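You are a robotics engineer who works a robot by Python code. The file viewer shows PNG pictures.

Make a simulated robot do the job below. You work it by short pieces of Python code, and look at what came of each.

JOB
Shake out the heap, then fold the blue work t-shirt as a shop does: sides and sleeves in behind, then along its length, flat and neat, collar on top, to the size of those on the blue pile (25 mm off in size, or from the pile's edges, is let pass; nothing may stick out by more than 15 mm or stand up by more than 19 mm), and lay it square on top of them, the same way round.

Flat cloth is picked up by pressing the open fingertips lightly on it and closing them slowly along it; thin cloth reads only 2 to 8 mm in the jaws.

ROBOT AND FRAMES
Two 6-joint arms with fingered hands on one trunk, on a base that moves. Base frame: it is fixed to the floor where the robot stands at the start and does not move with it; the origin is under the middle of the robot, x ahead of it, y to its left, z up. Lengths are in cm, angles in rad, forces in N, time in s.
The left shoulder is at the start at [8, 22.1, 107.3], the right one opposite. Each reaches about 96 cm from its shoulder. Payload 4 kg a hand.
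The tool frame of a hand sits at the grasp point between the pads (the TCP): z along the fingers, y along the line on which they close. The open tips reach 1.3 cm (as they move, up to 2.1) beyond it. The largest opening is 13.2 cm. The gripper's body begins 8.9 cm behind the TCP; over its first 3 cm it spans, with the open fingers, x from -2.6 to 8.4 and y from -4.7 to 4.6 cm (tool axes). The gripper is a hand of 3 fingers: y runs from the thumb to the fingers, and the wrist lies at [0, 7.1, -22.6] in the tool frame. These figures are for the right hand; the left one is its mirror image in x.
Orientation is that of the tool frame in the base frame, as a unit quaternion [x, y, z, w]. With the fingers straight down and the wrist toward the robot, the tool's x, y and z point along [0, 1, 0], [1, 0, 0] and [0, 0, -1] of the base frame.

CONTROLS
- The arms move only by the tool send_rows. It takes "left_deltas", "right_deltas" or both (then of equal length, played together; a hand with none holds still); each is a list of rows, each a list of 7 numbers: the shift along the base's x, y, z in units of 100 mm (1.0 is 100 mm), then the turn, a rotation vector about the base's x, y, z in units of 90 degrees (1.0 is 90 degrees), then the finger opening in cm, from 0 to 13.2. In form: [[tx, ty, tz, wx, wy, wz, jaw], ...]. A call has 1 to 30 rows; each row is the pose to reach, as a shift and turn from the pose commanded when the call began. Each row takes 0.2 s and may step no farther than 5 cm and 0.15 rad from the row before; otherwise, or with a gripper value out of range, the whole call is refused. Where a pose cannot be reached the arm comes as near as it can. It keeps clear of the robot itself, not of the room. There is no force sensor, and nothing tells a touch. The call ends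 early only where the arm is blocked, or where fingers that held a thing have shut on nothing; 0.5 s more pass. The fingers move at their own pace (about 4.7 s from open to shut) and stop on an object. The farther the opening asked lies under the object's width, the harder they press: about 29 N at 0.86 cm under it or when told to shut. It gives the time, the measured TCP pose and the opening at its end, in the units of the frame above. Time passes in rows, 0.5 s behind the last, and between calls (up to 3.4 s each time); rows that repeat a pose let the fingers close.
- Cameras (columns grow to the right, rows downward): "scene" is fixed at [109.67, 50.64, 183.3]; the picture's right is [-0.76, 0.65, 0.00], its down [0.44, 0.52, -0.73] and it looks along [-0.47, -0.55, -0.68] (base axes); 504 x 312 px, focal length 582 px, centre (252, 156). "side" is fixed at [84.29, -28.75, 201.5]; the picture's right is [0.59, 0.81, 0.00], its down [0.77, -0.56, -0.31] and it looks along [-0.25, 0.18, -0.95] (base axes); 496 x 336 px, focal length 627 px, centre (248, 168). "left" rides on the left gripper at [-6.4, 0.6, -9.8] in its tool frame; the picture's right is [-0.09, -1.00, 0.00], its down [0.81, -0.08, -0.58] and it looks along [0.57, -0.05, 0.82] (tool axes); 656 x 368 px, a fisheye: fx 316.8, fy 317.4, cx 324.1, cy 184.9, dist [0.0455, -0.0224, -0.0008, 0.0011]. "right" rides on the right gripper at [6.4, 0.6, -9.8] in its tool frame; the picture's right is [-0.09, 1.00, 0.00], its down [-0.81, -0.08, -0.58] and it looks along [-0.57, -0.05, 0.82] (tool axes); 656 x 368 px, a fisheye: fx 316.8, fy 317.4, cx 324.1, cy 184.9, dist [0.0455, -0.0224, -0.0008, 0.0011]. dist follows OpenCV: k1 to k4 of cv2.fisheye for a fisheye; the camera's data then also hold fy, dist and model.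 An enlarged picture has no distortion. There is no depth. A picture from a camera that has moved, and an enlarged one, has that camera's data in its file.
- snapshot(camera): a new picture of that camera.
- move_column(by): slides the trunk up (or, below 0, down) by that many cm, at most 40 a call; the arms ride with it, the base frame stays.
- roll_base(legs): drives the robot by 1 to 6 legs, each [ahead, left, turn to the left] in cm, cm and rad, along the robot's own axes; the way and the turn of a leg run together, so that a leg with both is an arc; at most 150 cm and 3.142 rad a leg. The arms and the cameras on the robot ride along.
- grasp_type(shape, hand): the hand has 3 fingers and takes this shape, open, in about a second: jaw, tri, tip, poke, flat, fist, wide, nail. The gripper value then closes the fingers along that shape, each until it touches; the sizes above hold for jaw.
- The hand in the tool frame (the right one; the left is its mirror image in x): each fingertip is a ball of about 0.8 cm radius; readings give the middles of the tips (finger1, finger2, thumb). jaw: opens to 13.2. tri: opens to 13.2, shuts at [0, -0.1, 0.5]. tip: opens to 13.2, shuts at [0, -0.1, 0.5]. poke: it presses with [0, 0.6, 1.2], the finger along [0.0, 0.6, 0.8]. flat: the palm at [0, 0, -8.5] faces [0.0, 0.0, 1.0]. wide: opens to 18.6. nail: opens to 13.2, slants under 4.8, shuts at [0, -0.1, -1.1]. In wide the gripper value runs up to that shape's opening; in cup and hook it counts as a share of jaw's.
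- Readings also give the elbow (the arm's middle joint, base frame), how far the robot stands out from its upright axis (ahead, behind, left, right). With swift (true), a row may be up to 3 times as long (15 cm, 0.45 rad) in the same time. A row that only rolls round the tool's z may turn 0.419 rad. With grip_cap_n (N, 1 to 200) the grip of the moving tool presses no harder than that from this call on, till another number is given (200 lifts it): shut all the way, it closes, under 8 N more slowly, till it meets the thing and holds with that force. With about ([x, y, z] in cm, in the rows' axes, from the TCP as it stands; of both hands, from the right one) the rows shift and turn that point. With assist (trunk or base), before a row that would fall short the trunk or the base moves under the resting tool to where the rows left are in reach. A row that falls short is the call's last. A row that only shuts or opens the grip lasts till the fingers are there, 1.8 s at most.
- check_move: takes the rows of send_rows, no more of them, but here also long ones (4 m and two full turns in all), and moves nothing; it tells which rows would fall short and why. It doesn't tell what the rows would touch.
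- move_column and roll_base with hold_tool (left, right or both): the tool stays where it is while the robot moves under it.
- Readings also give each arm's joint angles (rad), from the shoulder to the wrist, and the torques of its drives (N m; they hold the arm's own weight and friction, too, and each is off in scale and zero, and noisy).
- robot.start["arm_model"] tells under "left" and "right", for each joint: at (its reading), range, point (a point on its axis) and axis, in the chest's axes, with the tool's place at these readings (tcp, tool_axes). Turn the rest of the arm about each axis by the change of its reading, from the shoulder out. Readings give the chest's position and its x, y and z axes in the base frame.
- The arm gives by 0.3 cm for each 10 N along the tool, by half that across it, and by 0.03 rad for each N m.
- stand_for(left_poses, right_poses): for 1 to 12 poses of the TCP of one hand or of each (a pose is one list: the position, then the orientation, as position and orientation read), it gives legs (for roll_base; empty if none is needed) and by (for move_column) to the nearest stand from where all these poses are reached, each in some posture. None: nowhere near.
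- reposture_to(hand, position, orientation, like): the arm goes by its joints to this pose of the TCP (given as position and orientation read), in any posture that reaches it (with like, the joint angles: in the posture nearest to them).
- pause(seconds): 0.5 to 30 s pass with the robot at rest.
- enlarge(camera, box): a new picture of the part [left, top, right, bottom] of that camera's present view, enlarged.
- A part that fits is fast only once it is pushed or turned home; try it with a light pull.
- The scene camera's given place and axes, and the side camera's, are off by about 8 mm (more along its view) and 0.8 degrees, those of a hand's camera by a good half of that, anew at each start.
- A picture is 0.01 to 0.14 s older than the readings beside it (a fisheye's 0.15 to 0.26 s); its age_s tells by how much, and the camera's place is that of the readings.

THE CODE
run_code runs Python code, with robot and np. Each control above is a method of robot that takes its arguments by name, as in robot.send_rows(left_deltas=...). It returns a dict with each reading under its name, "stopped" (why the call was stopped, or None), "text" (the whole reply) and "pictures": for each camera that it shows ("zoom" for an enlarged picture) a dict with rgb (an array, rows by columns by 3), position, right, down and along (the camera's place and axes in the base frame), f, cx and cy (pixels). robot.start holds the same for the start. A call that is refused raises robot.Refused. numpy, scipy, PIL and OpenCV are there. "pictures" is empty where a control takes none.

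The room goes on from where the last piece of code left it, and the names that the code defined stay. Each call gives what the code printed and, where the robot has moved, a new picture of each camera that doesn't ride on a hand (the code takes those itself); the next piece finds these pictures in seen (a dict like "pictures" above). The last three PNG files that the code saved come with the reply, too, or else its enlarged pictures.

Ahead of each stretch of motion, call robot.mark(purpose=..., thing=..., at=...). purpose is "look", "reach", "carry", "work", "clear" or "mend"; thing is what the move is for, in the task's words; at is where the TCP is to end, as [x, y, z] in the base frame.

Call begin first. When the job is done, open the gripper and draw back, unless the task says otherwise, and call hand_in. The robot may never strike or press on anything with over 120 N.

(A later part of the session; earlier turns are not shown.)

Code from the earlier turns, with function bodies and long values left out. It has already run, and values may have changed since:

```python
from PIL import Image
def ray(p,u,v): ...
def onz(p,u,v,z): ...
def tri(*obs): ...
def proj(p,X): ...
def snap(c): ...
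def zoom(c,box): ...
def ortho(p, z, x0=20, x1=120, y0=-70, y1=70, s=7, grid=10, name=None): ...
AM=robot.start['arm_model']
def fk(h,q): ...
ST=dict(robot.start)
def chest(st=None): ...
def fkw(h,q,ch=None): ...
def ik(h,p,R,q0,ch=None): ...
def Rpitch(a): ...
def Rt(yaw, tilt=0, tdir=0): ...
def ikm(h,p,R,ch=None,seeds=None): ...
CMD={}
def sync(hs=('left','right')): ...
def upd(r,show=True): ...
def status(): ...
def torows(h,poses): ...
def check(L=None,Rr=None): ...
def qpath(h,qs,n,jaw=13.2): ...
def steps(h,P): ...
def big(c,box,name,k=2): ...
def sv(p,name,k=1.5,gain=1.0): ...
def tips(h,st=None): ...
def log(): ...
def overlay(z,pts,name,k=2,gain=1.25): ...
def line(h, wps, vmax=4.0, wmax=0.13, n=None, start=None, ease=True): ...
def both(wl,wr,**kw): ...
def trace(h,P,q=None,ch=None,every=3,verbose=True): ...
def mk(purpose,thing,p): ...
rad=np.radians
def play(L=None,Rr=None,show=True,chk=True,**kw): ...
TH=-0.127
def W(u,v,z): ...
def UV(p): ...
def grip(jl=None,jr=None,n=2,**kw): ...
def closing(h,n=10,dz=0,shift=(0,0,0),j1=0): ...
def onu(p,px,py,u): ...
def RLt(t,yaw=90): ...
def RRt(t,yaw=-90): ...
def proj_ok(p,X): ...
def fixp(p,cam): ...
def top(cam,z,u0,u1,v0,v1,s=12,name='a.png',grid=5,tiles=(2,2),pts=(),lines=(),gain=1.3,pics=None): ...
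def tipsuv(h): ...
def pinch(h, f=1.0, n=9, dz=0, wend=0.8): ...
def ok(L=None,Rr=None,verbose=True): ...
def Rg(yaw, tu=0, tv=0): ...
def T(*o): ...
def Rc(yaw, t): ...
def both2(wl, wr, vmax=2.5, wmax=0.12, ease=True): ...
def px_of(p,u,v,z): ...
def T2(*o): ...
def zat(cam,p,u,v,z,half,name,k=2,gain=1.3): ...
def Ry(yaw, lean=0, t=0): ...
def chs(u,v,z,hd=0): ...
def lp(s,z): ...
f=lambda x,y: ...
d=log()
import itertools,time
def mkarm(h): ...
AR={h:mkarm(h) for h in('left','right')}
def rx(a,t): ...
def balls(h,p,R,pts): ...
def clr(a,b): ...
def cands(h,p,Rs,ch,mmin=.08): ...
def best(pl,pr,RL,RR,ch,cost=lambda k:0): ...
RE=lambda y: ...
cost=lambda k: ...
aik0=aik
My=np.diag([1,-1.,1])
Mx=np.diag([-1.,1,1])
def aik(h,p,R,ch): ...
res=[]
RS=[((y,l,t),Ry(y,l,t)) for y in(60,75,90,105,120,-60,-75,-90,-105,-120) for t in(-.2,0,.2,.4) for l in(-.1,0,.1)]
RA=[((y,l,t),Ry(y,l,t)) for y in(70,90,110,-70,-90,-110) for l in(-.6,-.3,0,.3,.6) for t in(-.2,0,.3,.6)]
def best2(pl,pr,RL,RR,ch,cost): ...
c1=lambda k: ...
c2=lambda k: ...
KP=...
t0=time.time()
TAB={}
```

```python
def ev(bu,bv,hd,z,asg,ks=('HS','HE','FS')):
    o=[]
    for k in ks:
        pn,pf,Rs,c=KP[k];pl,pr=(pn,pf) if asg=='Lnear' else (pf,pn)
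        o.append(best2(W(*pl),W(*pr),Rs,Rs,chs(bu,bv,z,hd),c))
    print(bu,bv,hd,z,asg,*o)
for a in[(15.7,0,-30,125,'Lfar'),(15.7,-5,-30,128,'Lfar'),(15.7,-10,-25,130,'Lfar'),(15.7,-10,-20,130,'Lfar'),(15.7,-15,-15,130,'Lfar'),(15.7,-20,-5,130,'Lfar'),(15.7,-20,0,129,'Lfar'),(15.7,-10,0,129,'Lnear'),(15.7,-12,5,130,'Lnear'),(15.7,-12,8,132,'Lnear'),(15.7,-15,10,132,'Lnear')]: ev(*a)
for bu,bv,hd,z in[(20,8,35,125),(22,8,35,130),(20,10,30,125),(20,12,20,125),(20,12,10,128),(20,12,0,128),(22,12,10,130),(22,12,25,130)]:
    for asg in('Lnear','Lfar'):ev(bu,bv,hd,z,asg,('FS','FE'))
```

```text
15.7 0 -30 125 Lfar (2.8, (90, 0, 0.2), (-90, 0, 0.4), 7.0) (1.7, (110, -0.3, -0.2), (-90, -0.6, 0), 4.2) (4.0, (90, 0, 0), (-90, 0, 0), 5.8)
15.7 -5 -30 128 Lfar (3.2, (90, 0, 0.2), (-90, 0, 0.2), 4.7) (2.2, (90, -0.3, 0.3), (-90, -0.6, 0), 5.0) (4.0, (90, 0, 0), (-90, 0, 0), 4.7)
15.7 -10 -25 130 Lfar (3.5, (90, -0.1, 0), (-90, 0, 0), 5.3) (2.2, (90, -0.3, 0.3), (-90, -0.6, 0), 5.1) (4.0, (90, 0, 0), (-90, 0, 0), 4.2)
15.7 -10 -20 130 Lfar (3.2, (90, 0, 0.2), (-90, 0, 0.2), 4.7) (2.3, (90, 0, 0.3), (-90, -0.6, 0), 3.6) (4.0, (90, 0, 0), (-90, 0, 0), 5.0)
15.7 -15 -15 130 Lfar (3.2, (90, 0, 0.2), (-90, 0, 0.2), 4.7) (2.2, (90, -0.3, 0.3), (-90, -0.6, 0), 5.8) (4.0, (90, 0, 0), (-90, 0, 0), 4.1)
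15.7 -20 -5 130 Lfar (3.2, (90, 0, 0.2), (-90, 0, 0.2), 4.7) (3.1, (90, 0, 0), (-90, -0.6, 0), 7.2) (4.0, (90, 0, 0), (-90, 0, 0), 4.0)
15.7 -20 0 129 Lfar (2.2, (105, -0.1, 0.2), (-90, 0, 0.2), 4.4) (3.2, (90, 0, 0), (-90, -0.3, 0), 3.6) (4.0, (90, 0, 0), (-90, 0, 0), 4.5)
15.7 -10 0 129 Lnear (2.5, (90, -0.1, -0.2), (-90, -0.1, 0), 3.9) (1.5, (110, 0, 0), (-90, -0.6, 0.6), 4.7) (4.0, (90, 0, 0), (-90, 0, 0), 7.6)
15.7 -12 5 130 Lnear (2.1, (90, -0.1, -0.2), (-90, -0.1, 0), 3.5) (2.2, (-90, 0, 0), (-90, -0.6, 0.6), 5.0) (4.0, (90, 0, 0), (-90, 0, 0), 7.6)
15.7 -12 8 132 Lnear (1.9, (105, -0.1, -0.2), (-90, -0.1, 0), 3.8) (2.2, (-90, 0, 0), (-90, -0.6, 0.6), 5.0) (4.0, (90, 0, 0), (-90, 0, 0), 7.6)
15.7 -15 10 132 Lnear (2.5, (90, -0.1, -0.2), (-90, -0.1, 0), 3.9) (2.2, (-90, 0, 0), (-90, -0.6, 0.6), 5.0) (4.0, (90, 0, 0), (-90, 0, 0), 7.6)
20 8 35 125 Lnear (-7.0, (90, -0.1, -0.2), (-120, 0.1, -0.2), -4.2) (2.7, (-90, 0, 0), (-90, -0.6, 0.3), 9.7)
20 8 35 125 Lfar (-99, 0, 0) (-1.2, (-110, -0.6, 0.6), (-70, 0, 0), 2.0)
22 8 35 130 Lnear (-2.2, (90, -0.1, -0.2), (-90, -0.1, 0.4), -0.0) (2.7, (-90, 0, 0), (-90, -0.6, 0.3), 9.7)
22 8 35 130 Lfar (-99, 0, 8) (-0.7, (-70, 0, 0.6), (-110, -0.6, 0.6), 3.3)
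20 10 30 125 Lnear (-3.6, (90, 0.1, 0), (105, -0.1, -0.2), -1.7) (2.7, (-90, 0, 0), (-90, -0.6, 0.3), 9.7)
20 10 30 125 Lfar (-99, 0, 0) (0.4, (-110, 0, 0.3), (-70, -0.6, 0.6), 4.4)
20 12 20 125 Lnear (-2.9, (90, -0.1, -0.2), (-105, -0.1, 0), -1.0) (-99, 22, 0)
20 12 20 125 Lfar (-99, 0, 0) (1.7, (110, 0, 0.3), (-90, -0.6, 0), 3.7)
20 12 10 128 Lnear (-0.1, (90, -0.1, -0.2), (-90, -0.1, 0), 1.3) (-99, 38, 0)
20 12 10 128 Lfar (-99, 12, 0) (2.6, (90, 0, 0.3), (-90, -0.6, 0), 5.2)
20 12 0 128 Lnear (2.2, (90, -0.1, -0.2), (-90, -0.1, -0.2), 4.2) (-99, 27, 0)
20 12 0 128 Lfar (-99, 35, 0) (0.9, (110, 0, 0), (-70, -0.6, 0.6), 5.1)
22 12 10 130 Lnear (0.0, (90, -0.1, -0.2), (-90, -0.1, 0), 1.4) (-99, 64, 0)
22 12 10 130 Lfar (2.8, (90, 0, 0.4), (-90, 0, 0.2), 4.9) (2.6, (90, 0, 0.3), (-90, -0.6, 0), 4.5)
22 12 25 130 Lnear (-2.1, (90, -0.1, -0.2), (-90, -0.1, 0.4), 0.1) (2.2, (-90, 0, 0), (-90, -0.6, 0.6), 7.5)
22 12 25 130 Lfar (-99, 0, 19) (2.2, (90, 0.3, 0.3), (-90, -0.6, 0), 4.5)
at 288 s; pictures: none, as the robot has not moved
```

```python
top('right',80.6,58,96,-48,-22,s=24,name='a.png',pics=[d['R']],gain=1.3)
top('scene',80.6,55,96,-48,5,s=18,name='b.png')
ev(15.7,-6,-28,129,'Lfar');ev(15.7,-8,-25,129,'Lfar')
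print(UV(np.r_[ST['robot x, y, heading'][:2],0]),ST['robot x, y, heading'][2]-TH)
```

```text
15.7 -6 -28 129 Lfar (3.2, (90, 0, 0.2), (-90, 0, 0.2), 4.7) (2.2, (90, -0.3, 0.3), (-90, -0.6, 0), 5.4) (4.0, (90, 0, 0), (-90, 0, 0), 4.9)
15.7 -8 -25 129 Lfar (3.2, (90, 0, 0.2), (-90, 0, 0.2), 4.7) (2.2, (90, -0.3, 0.3), (-90, -0.6, 0), 5.4) (4.0, (90, 0, 0), (-90, 0, 0), 4.6)
[15.69 -0.34  0.  ] -0.0050000000000000044
at 288 s; pictures: a.png, b.png
```

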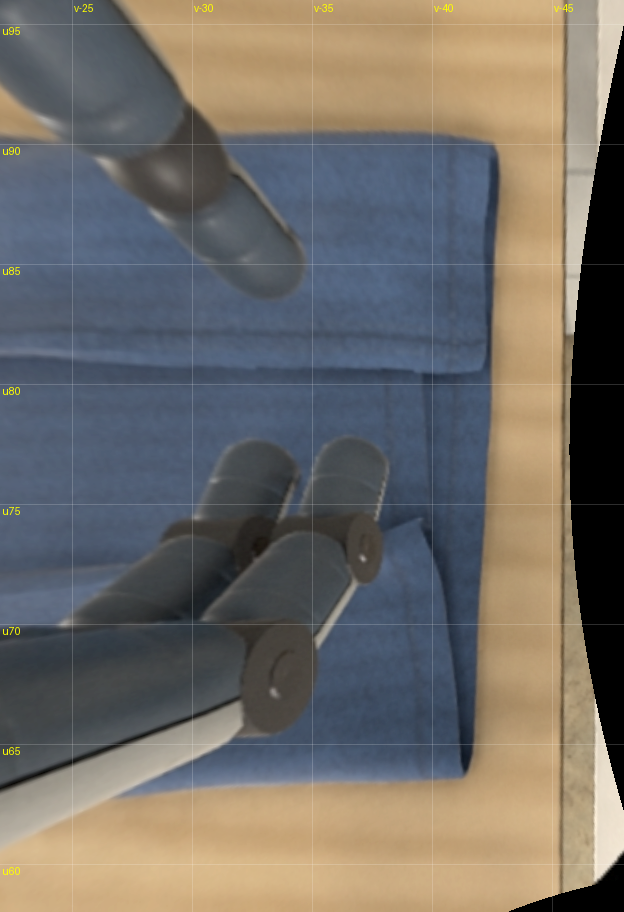

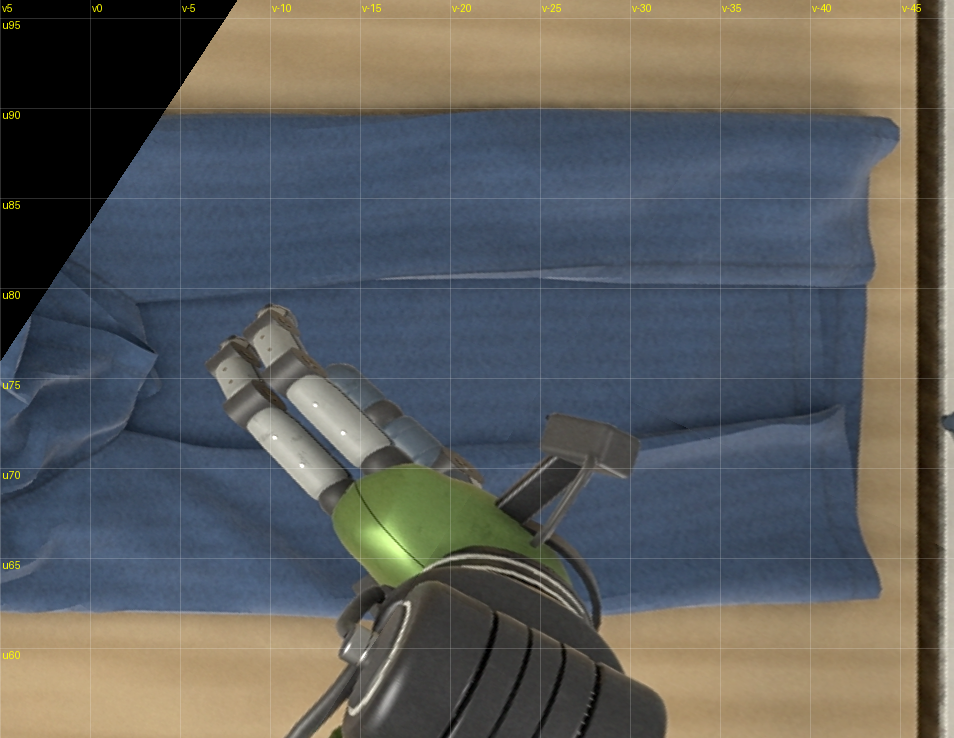

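```python
def evp(keys,ch,pr=True):
    o=[]
    for (pl,Rl),(pr_,Rr_) in keys:
        a=aik('left',pl,Rl,ch);b=aik('right',pr_,Rr_,ch)
        if a is None or b is None: o.append('X%s%s'%('L' if a is None else '','R' if b is None else ''));continue
        o.append('m%.2f/%.2f c%.1f e%d/%d'%(a[2],b[2],clr(balls('left',pl,Rl,a[1]),balls('right',pr_,Rr_,b[1])),a[1][1][2],b[1][1][2]))
    return o
HK=[((W(86.3,-40.6,81.6),Ry(90,.05,.1)),(W(67.3,-39.9,81.6),Ry(-90,-.08,.08))),
    ((W(86.2,-35,90),Ry(90,-.1,.25)),(W(67.2,-34.5,90),Ry(-90,-.2,.3))),
    ((W(86.2,-22,102),Ry(90,-.1,.5)),(W(67.2,-21.5,102),Ry(-90,-.4,.55))),
    ((W(86.2,-10,109),Ry(90,-.1,.65)),(W(67.2,-10,109),Ry(-90,-.6,.6))),
    ((W(86.2,5,99),Ry(90,-.1,.5)),(W(67.2,5,99),Ry(-90,-.7,.3))),
    ((W(86.2,19,84),Ry(90,-.2,.25)),(W(67.2,19,84),Ry(-90,-.6,0)))]
for b in[(15.7,-8,-28,130),(16,-12,-25,130),(16,-12,-25,134),(17,-12,-25,136),(17,-15,-20,135),(17,-18,-12,134)]:
    print(b,evp(HK,chs(b[0],b[1],b[3],b[2])))
```

```text
(15.7, -8, -28, 130) ['m0.47/0.11 c5.1 e111/99', 'm0.71/0.13 c6.3 e102/97', 'm0.43/0.35 c7.1 e98/96', 'm0.25/0.56 c5.7 e98/97', 'm0.17/0.77 c3.7 e96/98', 'm0.08/0.56 c3.9 e97/107']
(16, -12, -25, 130) ['m0.67/0.12 c5.1 e108/97', 'm0.67/0.17 c6.3 e101/96', 'm0.39/0.40 c6.9 e98/95', 'm0.23/0.54 c5.1 e98/96', 'm0.14/0.84 c2.8 e96/98', 'XR']
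(16, -12, -25, 134) ['m0.44/0.20 c5.1 e114/101', 'm0.75/0.23 c6.3 e104/99', 'm0.48/0.45 c7.1 e101/98', 'm0.31/0.58 c5.2 e100/99', 'm0.20/0.87 c3.6 e99/101', 'XR']
(17, -12, -25, 136) ['XL', 'm0.79/0.25 c6.3 e105/101', 'm0.52/0.47 c7.1 e102/100', 'm0.34/0.57 c5.4 e101/100', 'm0.23/0.89 c3.8 e100/102', 'XR']
(17, -15, -20, 135) ['m0.46/0.21 c5.1 e114/100', 'm0.75/0.26 c6.3 e105/99', 'm0.48/0.50 c7.1 e101/98', 'm0.32/0.51 c4.9 e101/99', 'm0.20/0.94 c3.4 e100/101', 'XR']
(17, -18, -12, 134) ['XL', 'm0.74/0.27 c6.3 e105/97', 'm0.47/0.41 c7.0 e102/97', 'm0.31/0.43 c4.6 e101/98', 'm0.21/0.93 c3.4 e100/100', 'XR']
at 288 s; pictures: none, as the robot has not moved
```

```python
def leg(u,v,hd):
    x,y,th=ST['robot x, y, heading'];t=TH+rad(hd)-th;dp=W(u,v,0)[:2]-[x,y]
    dl=np.array([[np.cos(th),np.sin(th)],[-np.sin(th),np.cos(th)]])@dp
    if abs(t)>1e-3:
        s,c=np.sin(t)/t,(1-np.cos(t))/t;dl=np.linalg.solve([[s,-c],[c,s]],dl)
    return [float(dl[0]),float(dl[1]),float(t)]
def where():
    x,y,th=ST['robot x, y, heading'];print('base',UV([x,y,0])[:2].round(1),round(np.degrees(th-TH),1),'chest z',ST['chest position'][2],'L',UV(ST['left_position']).round(1),'R',UV(ST['right_position']).round(1))
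print(evp([((CMD['left'][0],CMD['left'][1]),(CMD['right'][0],CMD['right'][1]))],chs(15.7,-8,143,-28)),evp([((CMD['left'][0],CMD['left'][1]),(CMD['right'][0],CMD['right'][1]))],chs(15.7,-8,131,-28)),leg(15.7,-8,-28))
mk('reach','hem of the blue work t-shirt',W(86.3,-40.6,81.6))
r=robot.roll_base(legs=[leg(15.7,-8,-28)],hold_tool='both');upd(r,False);sync();where()
r=robot.move_column(by=131-ST['chest position'][2],hold_tool='both');upd(r,False);sync();where();status()
```

```text
['m0.28/0.20 c29.6 e105/109'] ['m0.02/0.09 c29.6 e94/98'] [1.9020738527511267, -7.502302947663796, -0.4836921905584123]
base [15.6 -8.2] -28.4 chest z 143.27 L [79.  -2.3 93.1] R [ 76.9 -40.3  90. ]
base [15.6 -8.2] -28.4 chest z 131.16 L [79.  -2.3 93.2] R [ 76.9 -40.3  90.1]
left [78.04, -12.24, 93.17] w 3.23 q [ 0.46  0.16  0.    2.12  0.79 -1.99  1.38] cmd [ 78.04 -12.24  93.17]
right [71.16, -49.7, 90.07] w 2.9 q [-0.31  0.44  0.    1.56  0.2  -1.02  2.92] cmd [ 71.16 -49.7   90.07]
t 295.2 chest [14.61, -10.04, 131.16] base [14.43, -10.07, -0.622]
at 295 s; pictures: scene, side
```

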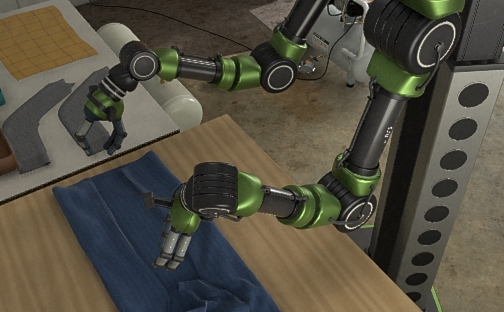

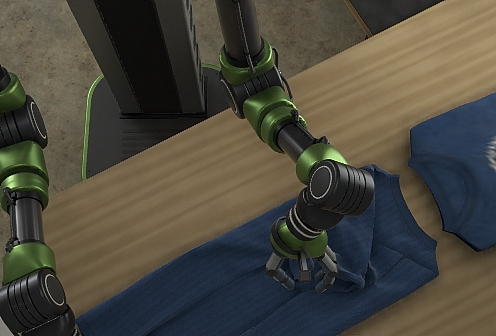

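```python
L,Rr=both2([(W(83,-18,92),Rg(76,.35,-.15),3.2),(W(86,-35,88.5),Ry(90,0,.15),3.2),(W(86.3,-40.6,84.5),Ry(90,.05,.1),3.2)],
           [(W(71,-40.5,90),Ry(-140,-.2,.15),3.2),(W(67.5,-40,87.5),Ry(-100,-.1,.12),3.2),(W(67.3,-39.9,84.5),Ry(-90,-.08,.1),3.2)],vmax=3.5,wmax=.13)
print(len(L),evp([((a[0],a[1]),(b[0],b[1])) for a,b in list(zip(L,Rr))[::3]],chest()),ok(L,Rr))
play(L,Rr)
d=log();sv(d['L'],'b.png');sv(d['R'],'c.png')
P=top('side',80.9,50,95,-45,35,s=12,name='a.png')
```

```text
17 ['m0.04/0.14 c28.7 e94/98', 'm0.18/0.48 c23.2 e95/98', 'm0.34/0.63 c16.8 e96/98', 'm0.47/0.40 c12.5 e99/98', 'm0.63/0.20 c8.6 e103/99', 'm0.72/0.10 c5.4 e109/100'] True
left [80.41, -51.4, 84.38] w 3.07 q [-0.2   0.9   0.    0.67  0.48 -1.11  2.11] cmd [ 80.46 -51.2   84.5 ]
right [61.68, -48.14, 84.45] w 3.05 q [-0.18  0.51  0.    1.36  0.83 -1.92  1.49] cmd [ 61.7 -48.1  84.5]
t 299.6 chest [14.67, -10.23, 131.16] base [14.43, -10.07, -0.622]
at 300 s; pictures: scene, side, b.png, c.png, a.png
```

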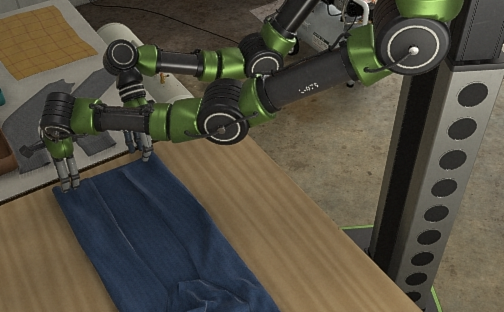

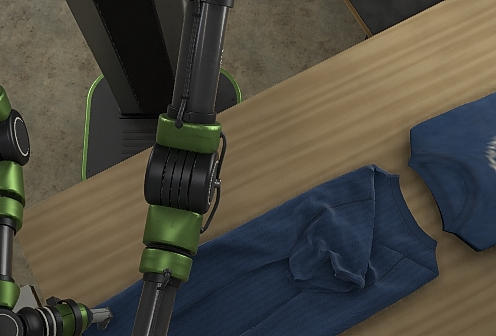

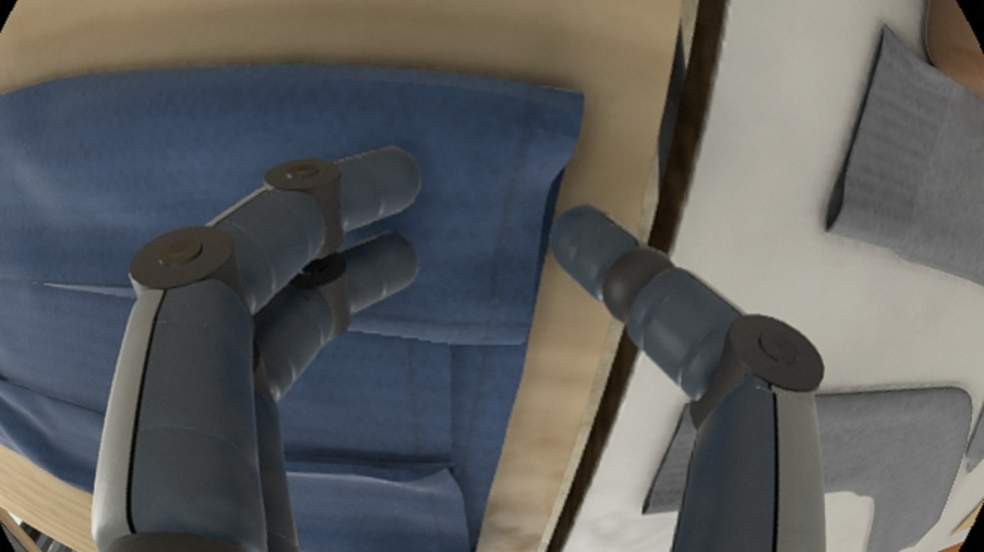

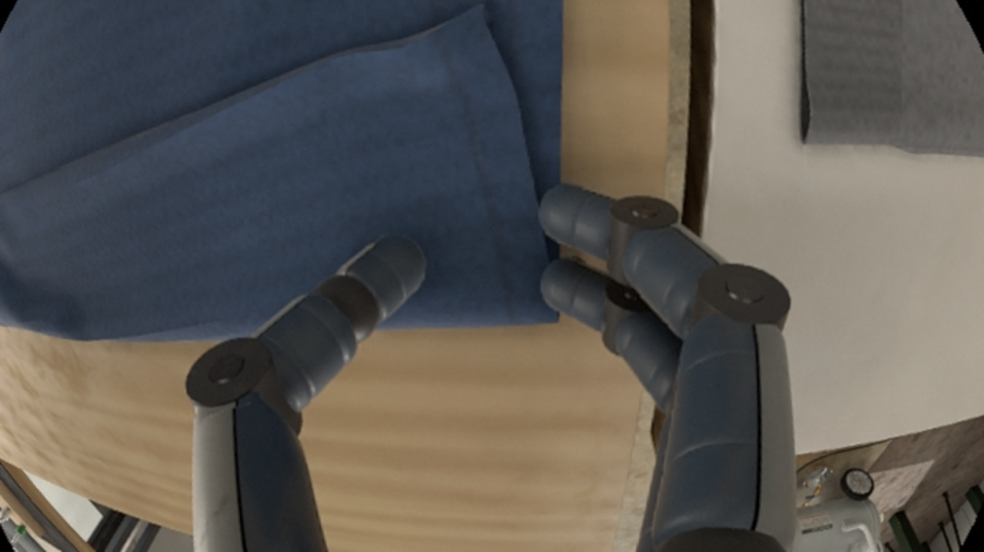

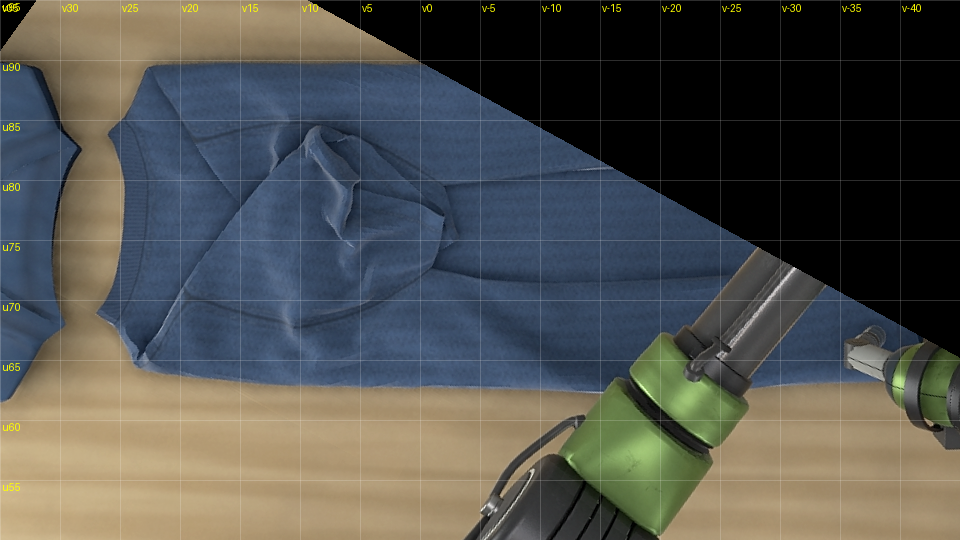

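```python
zs=zat('side',d['D'],78,7,82,45,'a.png',2,1.6)
zc=zat('scene',d['S'],77,5,82,45,'b.png',2,1.6)
top('left',80.6,76,94,-47,-33,s=34,name='l.png',pics=[d['L']],gain=1.3);top('right',80.6,59,77,-47,-33,s=34,name='r.png',pics=[d['R']],gain=1.3)
a=Image.open('l.png');b=Image.open('r.png');I=Image.new('RGB',(a.width*2+10,a.height));I.paste(a,(0,0));I.paste(b,(a.width+10,0));I.save('c.png')
import os;os.remove('l.png');os.remove('r.png')
for n in 'ab':Image.open(n+'.png').copy().save(n+'.png')
```

```text
at 300 s; pictures: c.png, a.png, b.png
```

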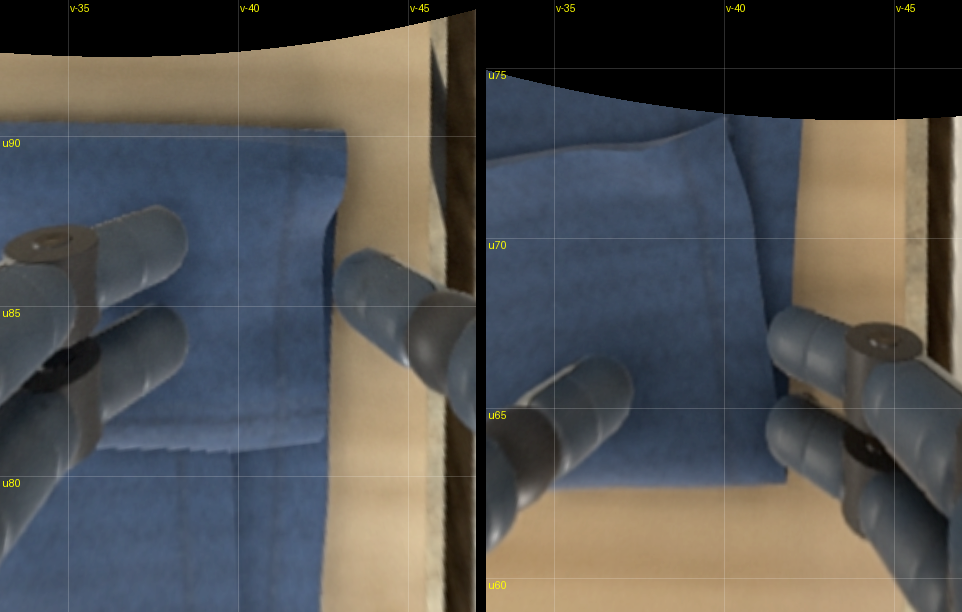

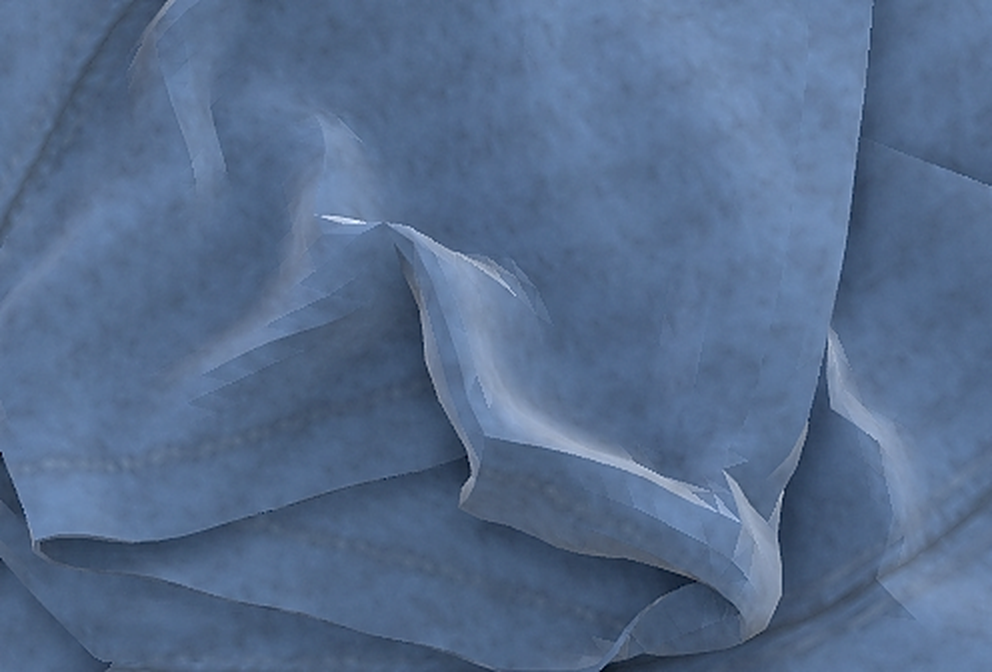

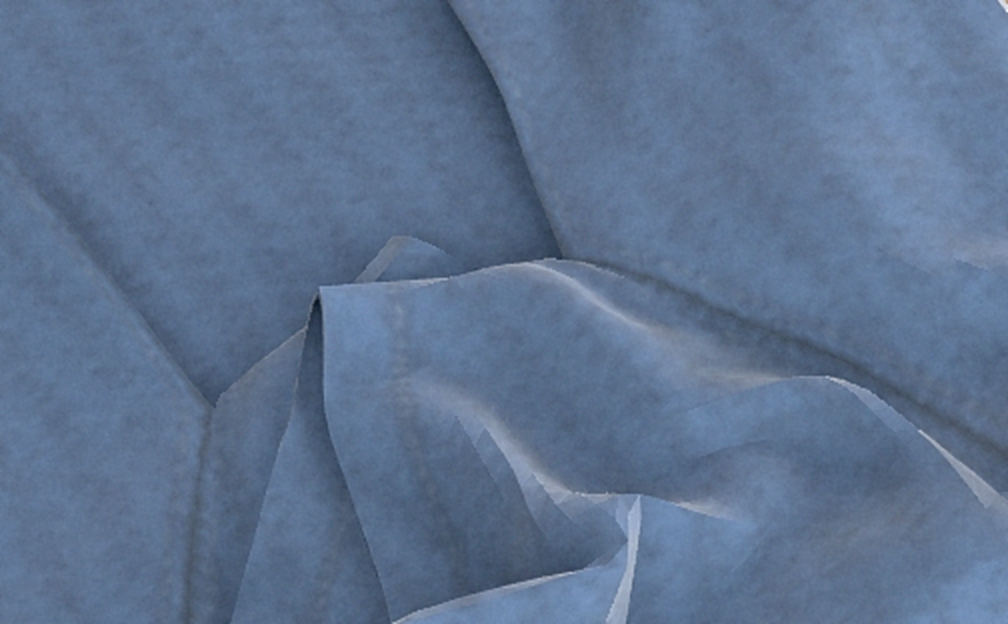

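```python
L,Rr=both2([(W(86.4,-40.7,81.5),Ry(90,.12,.08),3.2)],[(W(67.2,-40.1,81.55),Ry(-90,-.11,.07),3.2)],vmax=1.0)
print(evp([((L[-1][0],L[-1][1]),(Rr[-1][0],Rr[-1][1]))],chest()))
play(L,Rr)
print(tipsuv('left'),tipsuv('right'))
d=log();sv(d['L'],'b.png');sv(d['R'],'c.png')
```

```text
['XL']
Traceback (most recent call last):
  File "code121", line 3, in <module>
    play(L,Rr)
    ~~~~^^^^^^
  File "code19", line 10, in play
    if 'fall short' in r['text']: raise RuntimeError('CHECK n=%d: '%n+r['text'][:700])
                                  ^^^^^^^^^^^^^^^^^^^^^^^^^^^^^^^^^^^^^^^^^^^^^^^^^^^^
RuntimeError: CHECK n=7: left hand would fall short: row 6, 7 (row 6: the arm is stretched; short by 0.4 cm and 0.0 rad; the last pose is in reach with the trunk moved by -5.0 cm; with assist the robot looks for a place from which the rows are in reach)
left fingertips at the last pose, as now bent (base frame): [[82.0, -49.2, 81.2], [79.6, -48.9, 81.0], [80.2, -53.9, 80.7]]
right fingertips at the last pose, as now bent (base frame): [[62.4, -50.8, 80.8], [60.1, -50.5, 80.7], [61.8, -45.9, 81.4]]
at 300 s; pictures: scene, side
```

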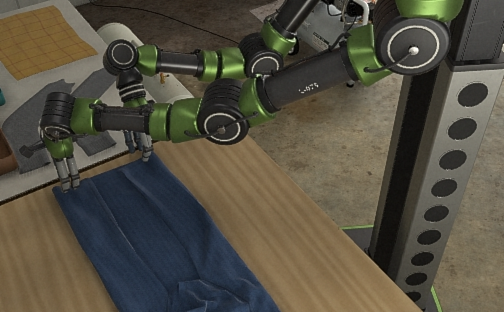

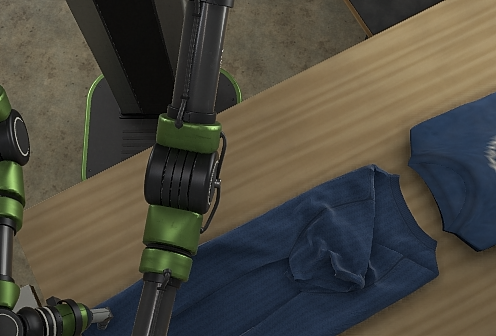

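```python
L,Rr=both2([(W(86.3,-40.7,81.5),Ry(93,.10,.2),3.2)],[(W(67.2,-40.1,81.55),Ry(-90,-.11,.09),3.2)],vmax=1.0)
print(evp([((L[-1][0],L[-1][1]),(Rr[-1][0],Rr[-1][1]))],chest()))
play(L,Rr)
print(tipsuv('left'),tipsuv('right'))
d=log();sv(d['L'],'b.png');sv(d['R'],'c.png')
```

```text
['m0.59/0.13 c4.2 e110/100']
left [80.33, -51.47, 81.8] w 3.08 q [-0.24  0.88  0.    0.65  0.35 -0.99  2.17] cmd [ 80.45 -51.3   81.5 ]
right [61.53, -48.38, 81.8] w 3.09 q [-0.16  0.51  0.    1.26  0.83 -1.88  1.43] cmd [ 61.58 -48.29  81.55]
t 301.4 chest [14.48, -10.14, 131.19] base [14.43, -10.08, -0.622]
[[ 87.34 -38.36  81.73]
 [ 84.96 -38.46  81.11]
 [ 86.39 -43.3   81.2 ]] [[ 68.47 -42.52  81.1 ]
 [ 66.   -42.4   81.03]
 [ 67.16 -37.62  81.57]]
at 301 s; pictures: scene, side, b.png, c.png
```

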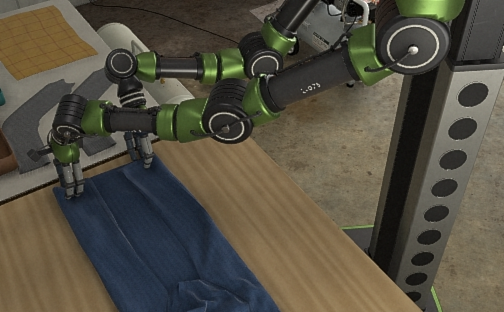

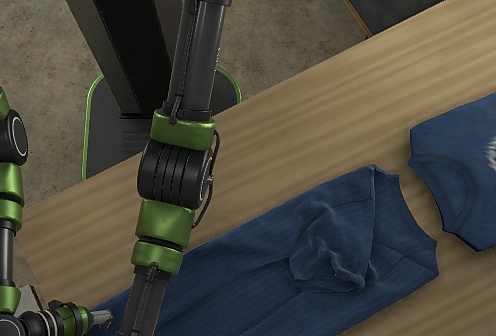

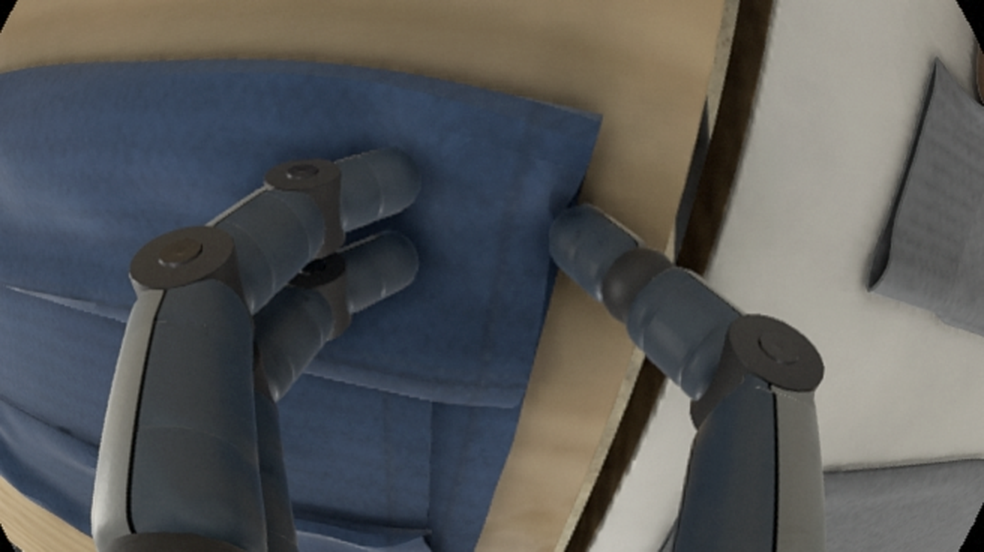

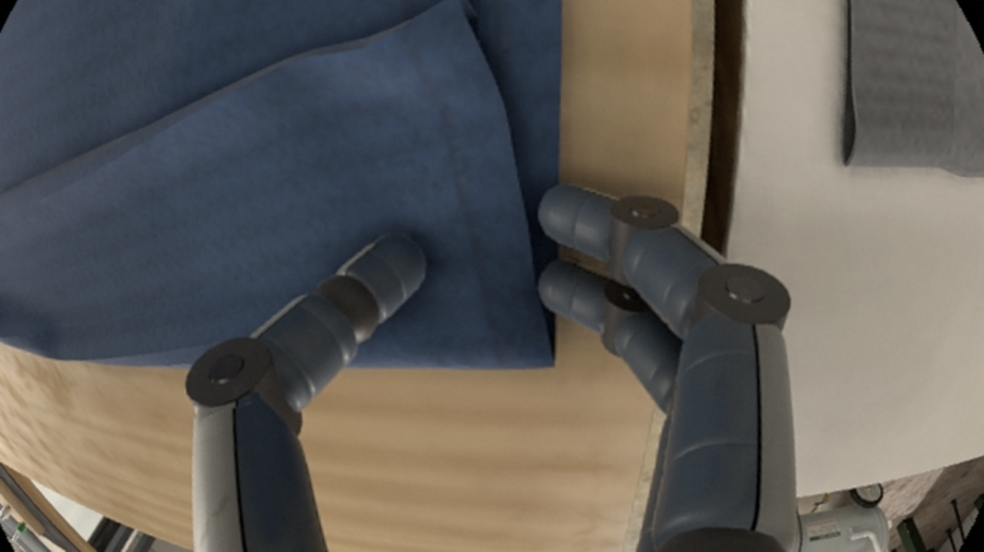

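```python
L0=line('left',[(W(86.3,-40.6,81.55),Ry(93,.15,.2),3.2)],n=2,ease=False)
R0=[tuple(CMD['right'])]*2
print(evp([((L0[-1][0],L0[-1][1]),(R0[-1][0],R0[-1][1]))],chest()),ok(L0,R0))
sL=CMD['left'];CMD['left']=list(L0[-1]);Lp=pinch('left',0,8,dz=-.15);CMD['left']=sL
play(L0+Lp,R0+pinch('right',0,8,dz=-.15),chk=False)
print(tipsuv('left'),tipsuv('right'))
d=log();sv(d['L'],'b.png');sv(d['R'],'c.png')
```

```text
['m0.47/0.14 c4.2 e112/100'] True
left [80.37, -51.31, 81.57] w 1.33 q [-0.26  0.93  0.    0.54  0.3  -0.97  2.2 ] cmd [ 80.46 -51.2   81.4 ]
right [61.53, -48.33, 81.43] w 0.99 q [-0.16  0.51  0.    1.26  0.83 -1.87  1.42] cmd [ 61.58 -48.29  81.4 ]
t 304.8 chest [14.57, -10.14, 131.16] base [14.43, -10.08, -0.622]
[[ 87.32 -39.78  81.65]
 [ 85.04 -39.48  81.2 ]
 [ 86.26 -41.62  81.36]] [[ 68.35 -40.69  81.31]
 [ 65.97 -40.76  81.01]
 [ 67.24 -39.69  81.58]]
at 305 s; pictures: scene, side, b.png, c.png
```

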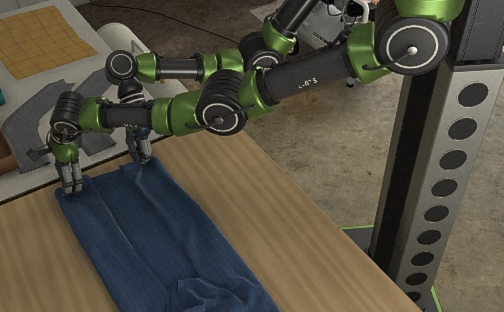

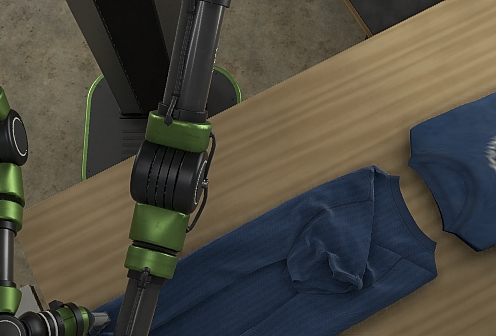

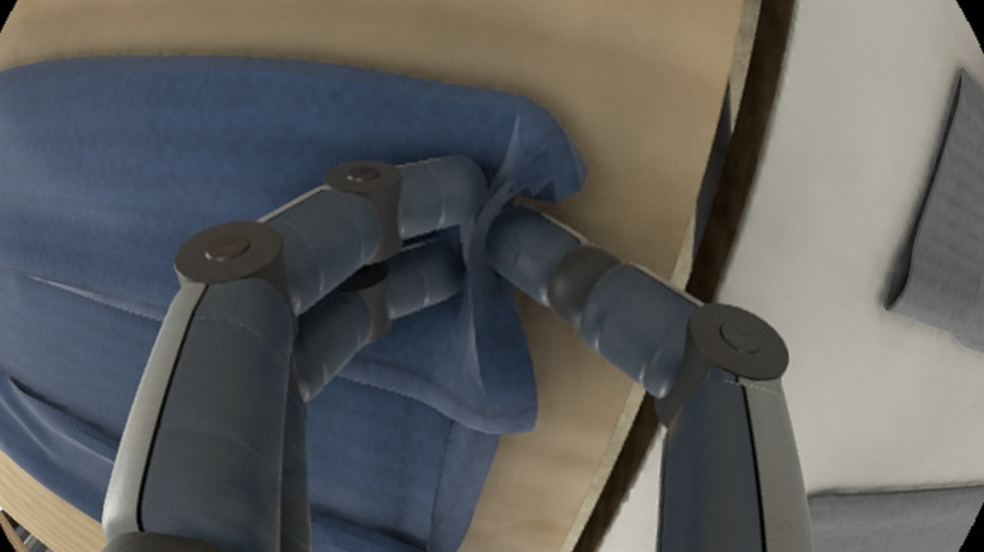

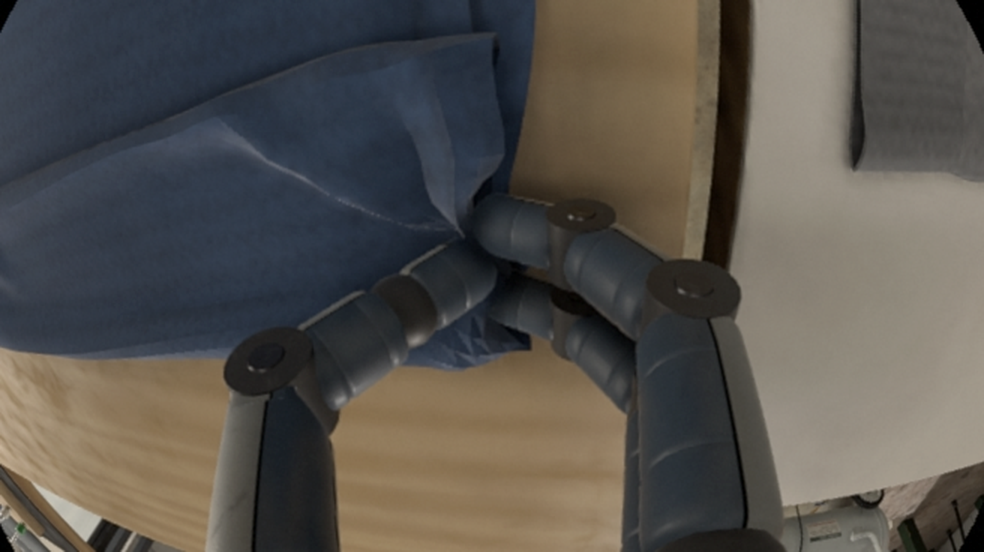

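```python
mk('work','fold the blue work t-shirt along its length',W(86,18,84))
L,Rr=both2([(W(86.3,-39,85),Ry(92,.05,.22),0),(W(86.3,-33,90.5),Ry(90,-.1,.3),0),(W(86.3,-22,100),Ry(90,-.1,.5),0),(W(86.2,-12,107.5),Ry(90,-.1,.65),0)],
           [(W(67.1,-38.5,85),Ry(-90,-.15,.18),0),(W(67.0,-32.6,90.5),Ry(-90,-.22,.32),0),(W(66.9,-21.8,100),Ry(-90,-.4,.53),0),(W(66.8,-12,107),Ry(-90,-.58,.6),0)],vmax=2.8)
print(len(L),evp([((a[0],a[1]),(b[0],b[1])) for a,b in list(zip(L,Rr))[::3]],chest()),ok(L,Rr))
play(L,Rr)
d=log();sv(d['L'],'b.png');sv(d['R'],'c.png')
P=top('side',80.9,50,95,-45,35,s=12,name='a.png')
```

```text
19 ['m0.60/0.13 c4.3 e110/100', 'm0.81/0.13 c5.4 e104/98', 'm0.68/0.19 c6.4 e101/97', 'm0.58/0.28 c6.9 e99/97', 'm0.48/0.38 c7.3 e98/96', 'm0.39/0.47 c6.9 e98/97', 'm0.33/0.55 c6.2 e98/97'] True
left [83.9, -22.93, 107.41] w 0.42 q [ 0.23  0.42  0.    2.13  0.61 -1.69  1.94] cmd [ 83.99 -22.82 107.5 ]
right [64.74, -20.43, 106.96] w 0.88 q [-0.53  0.35  0.    1.99  1.2  -1.46  1.82] cmd [ 64.74 -20.36 107.  ]
t 310.3 chest [14.63, -10.04, 131.16] base [14.43, -10.07, -0.622]
at 311 s; pictures: scene, side, b.png, c.png, a.png
```

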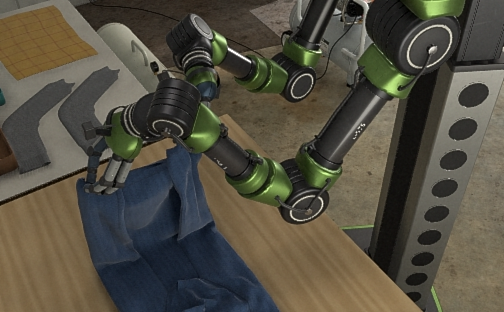

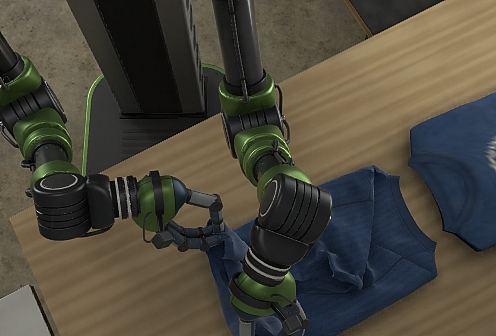

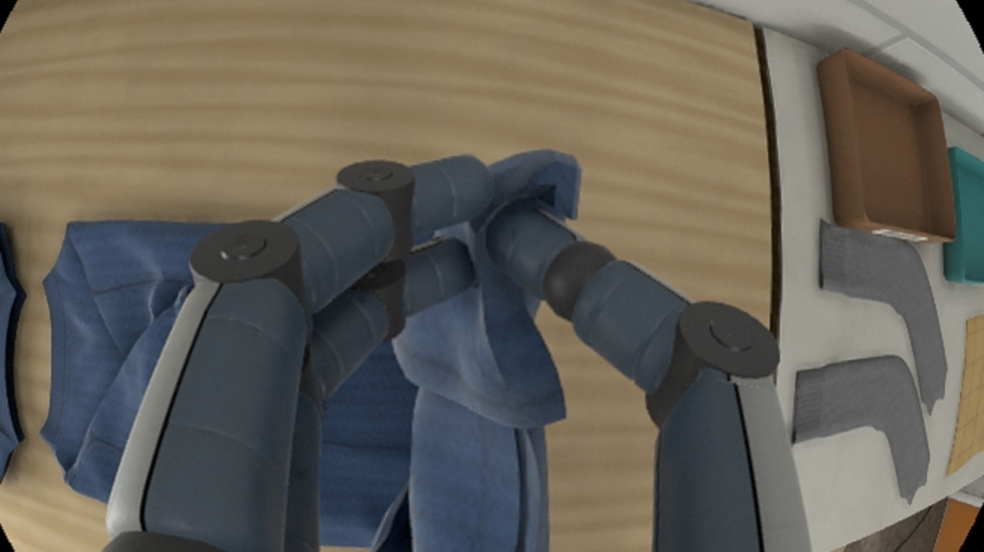

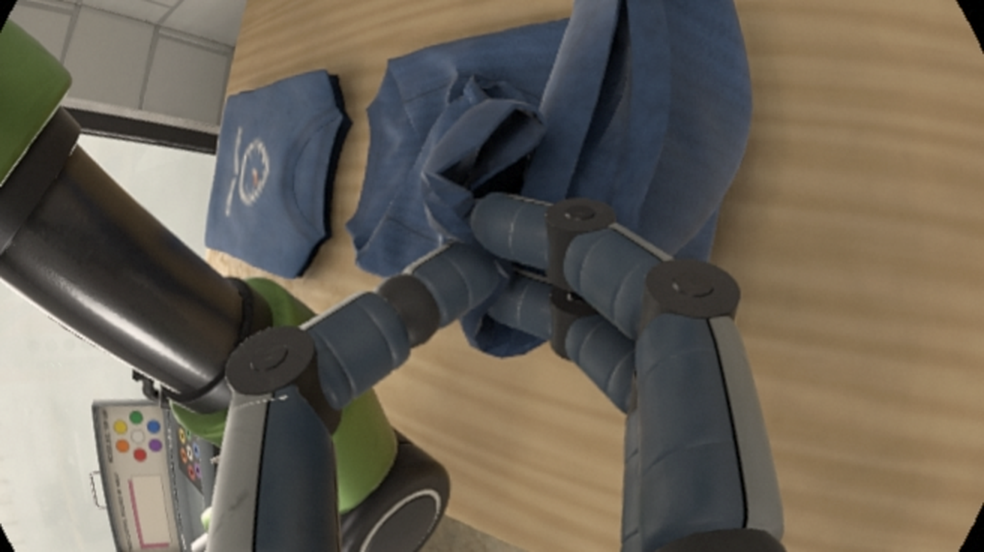

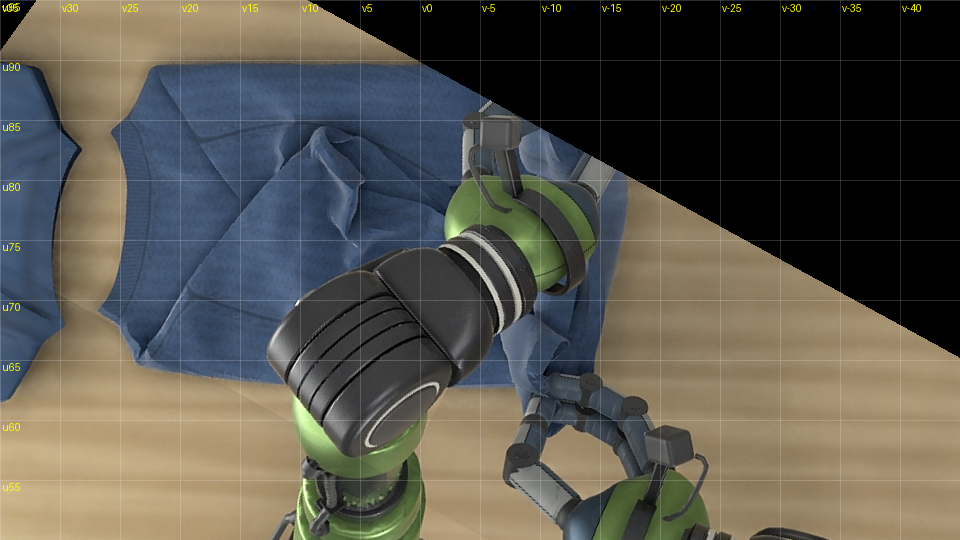

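```python
zat('scene',d['S'],77,-12,94,105,'a.png',2,1.7)
z=zoom('right',[300,0,560,260]);overlay(z,[],'b.png',1.4,1.5)
z=zoom('left',[220,70,480,368]);overlay(z,[],'c.png',1.4,1.3)
```

```text
at 311 s; pictures: a.png, b.png, c.png
```

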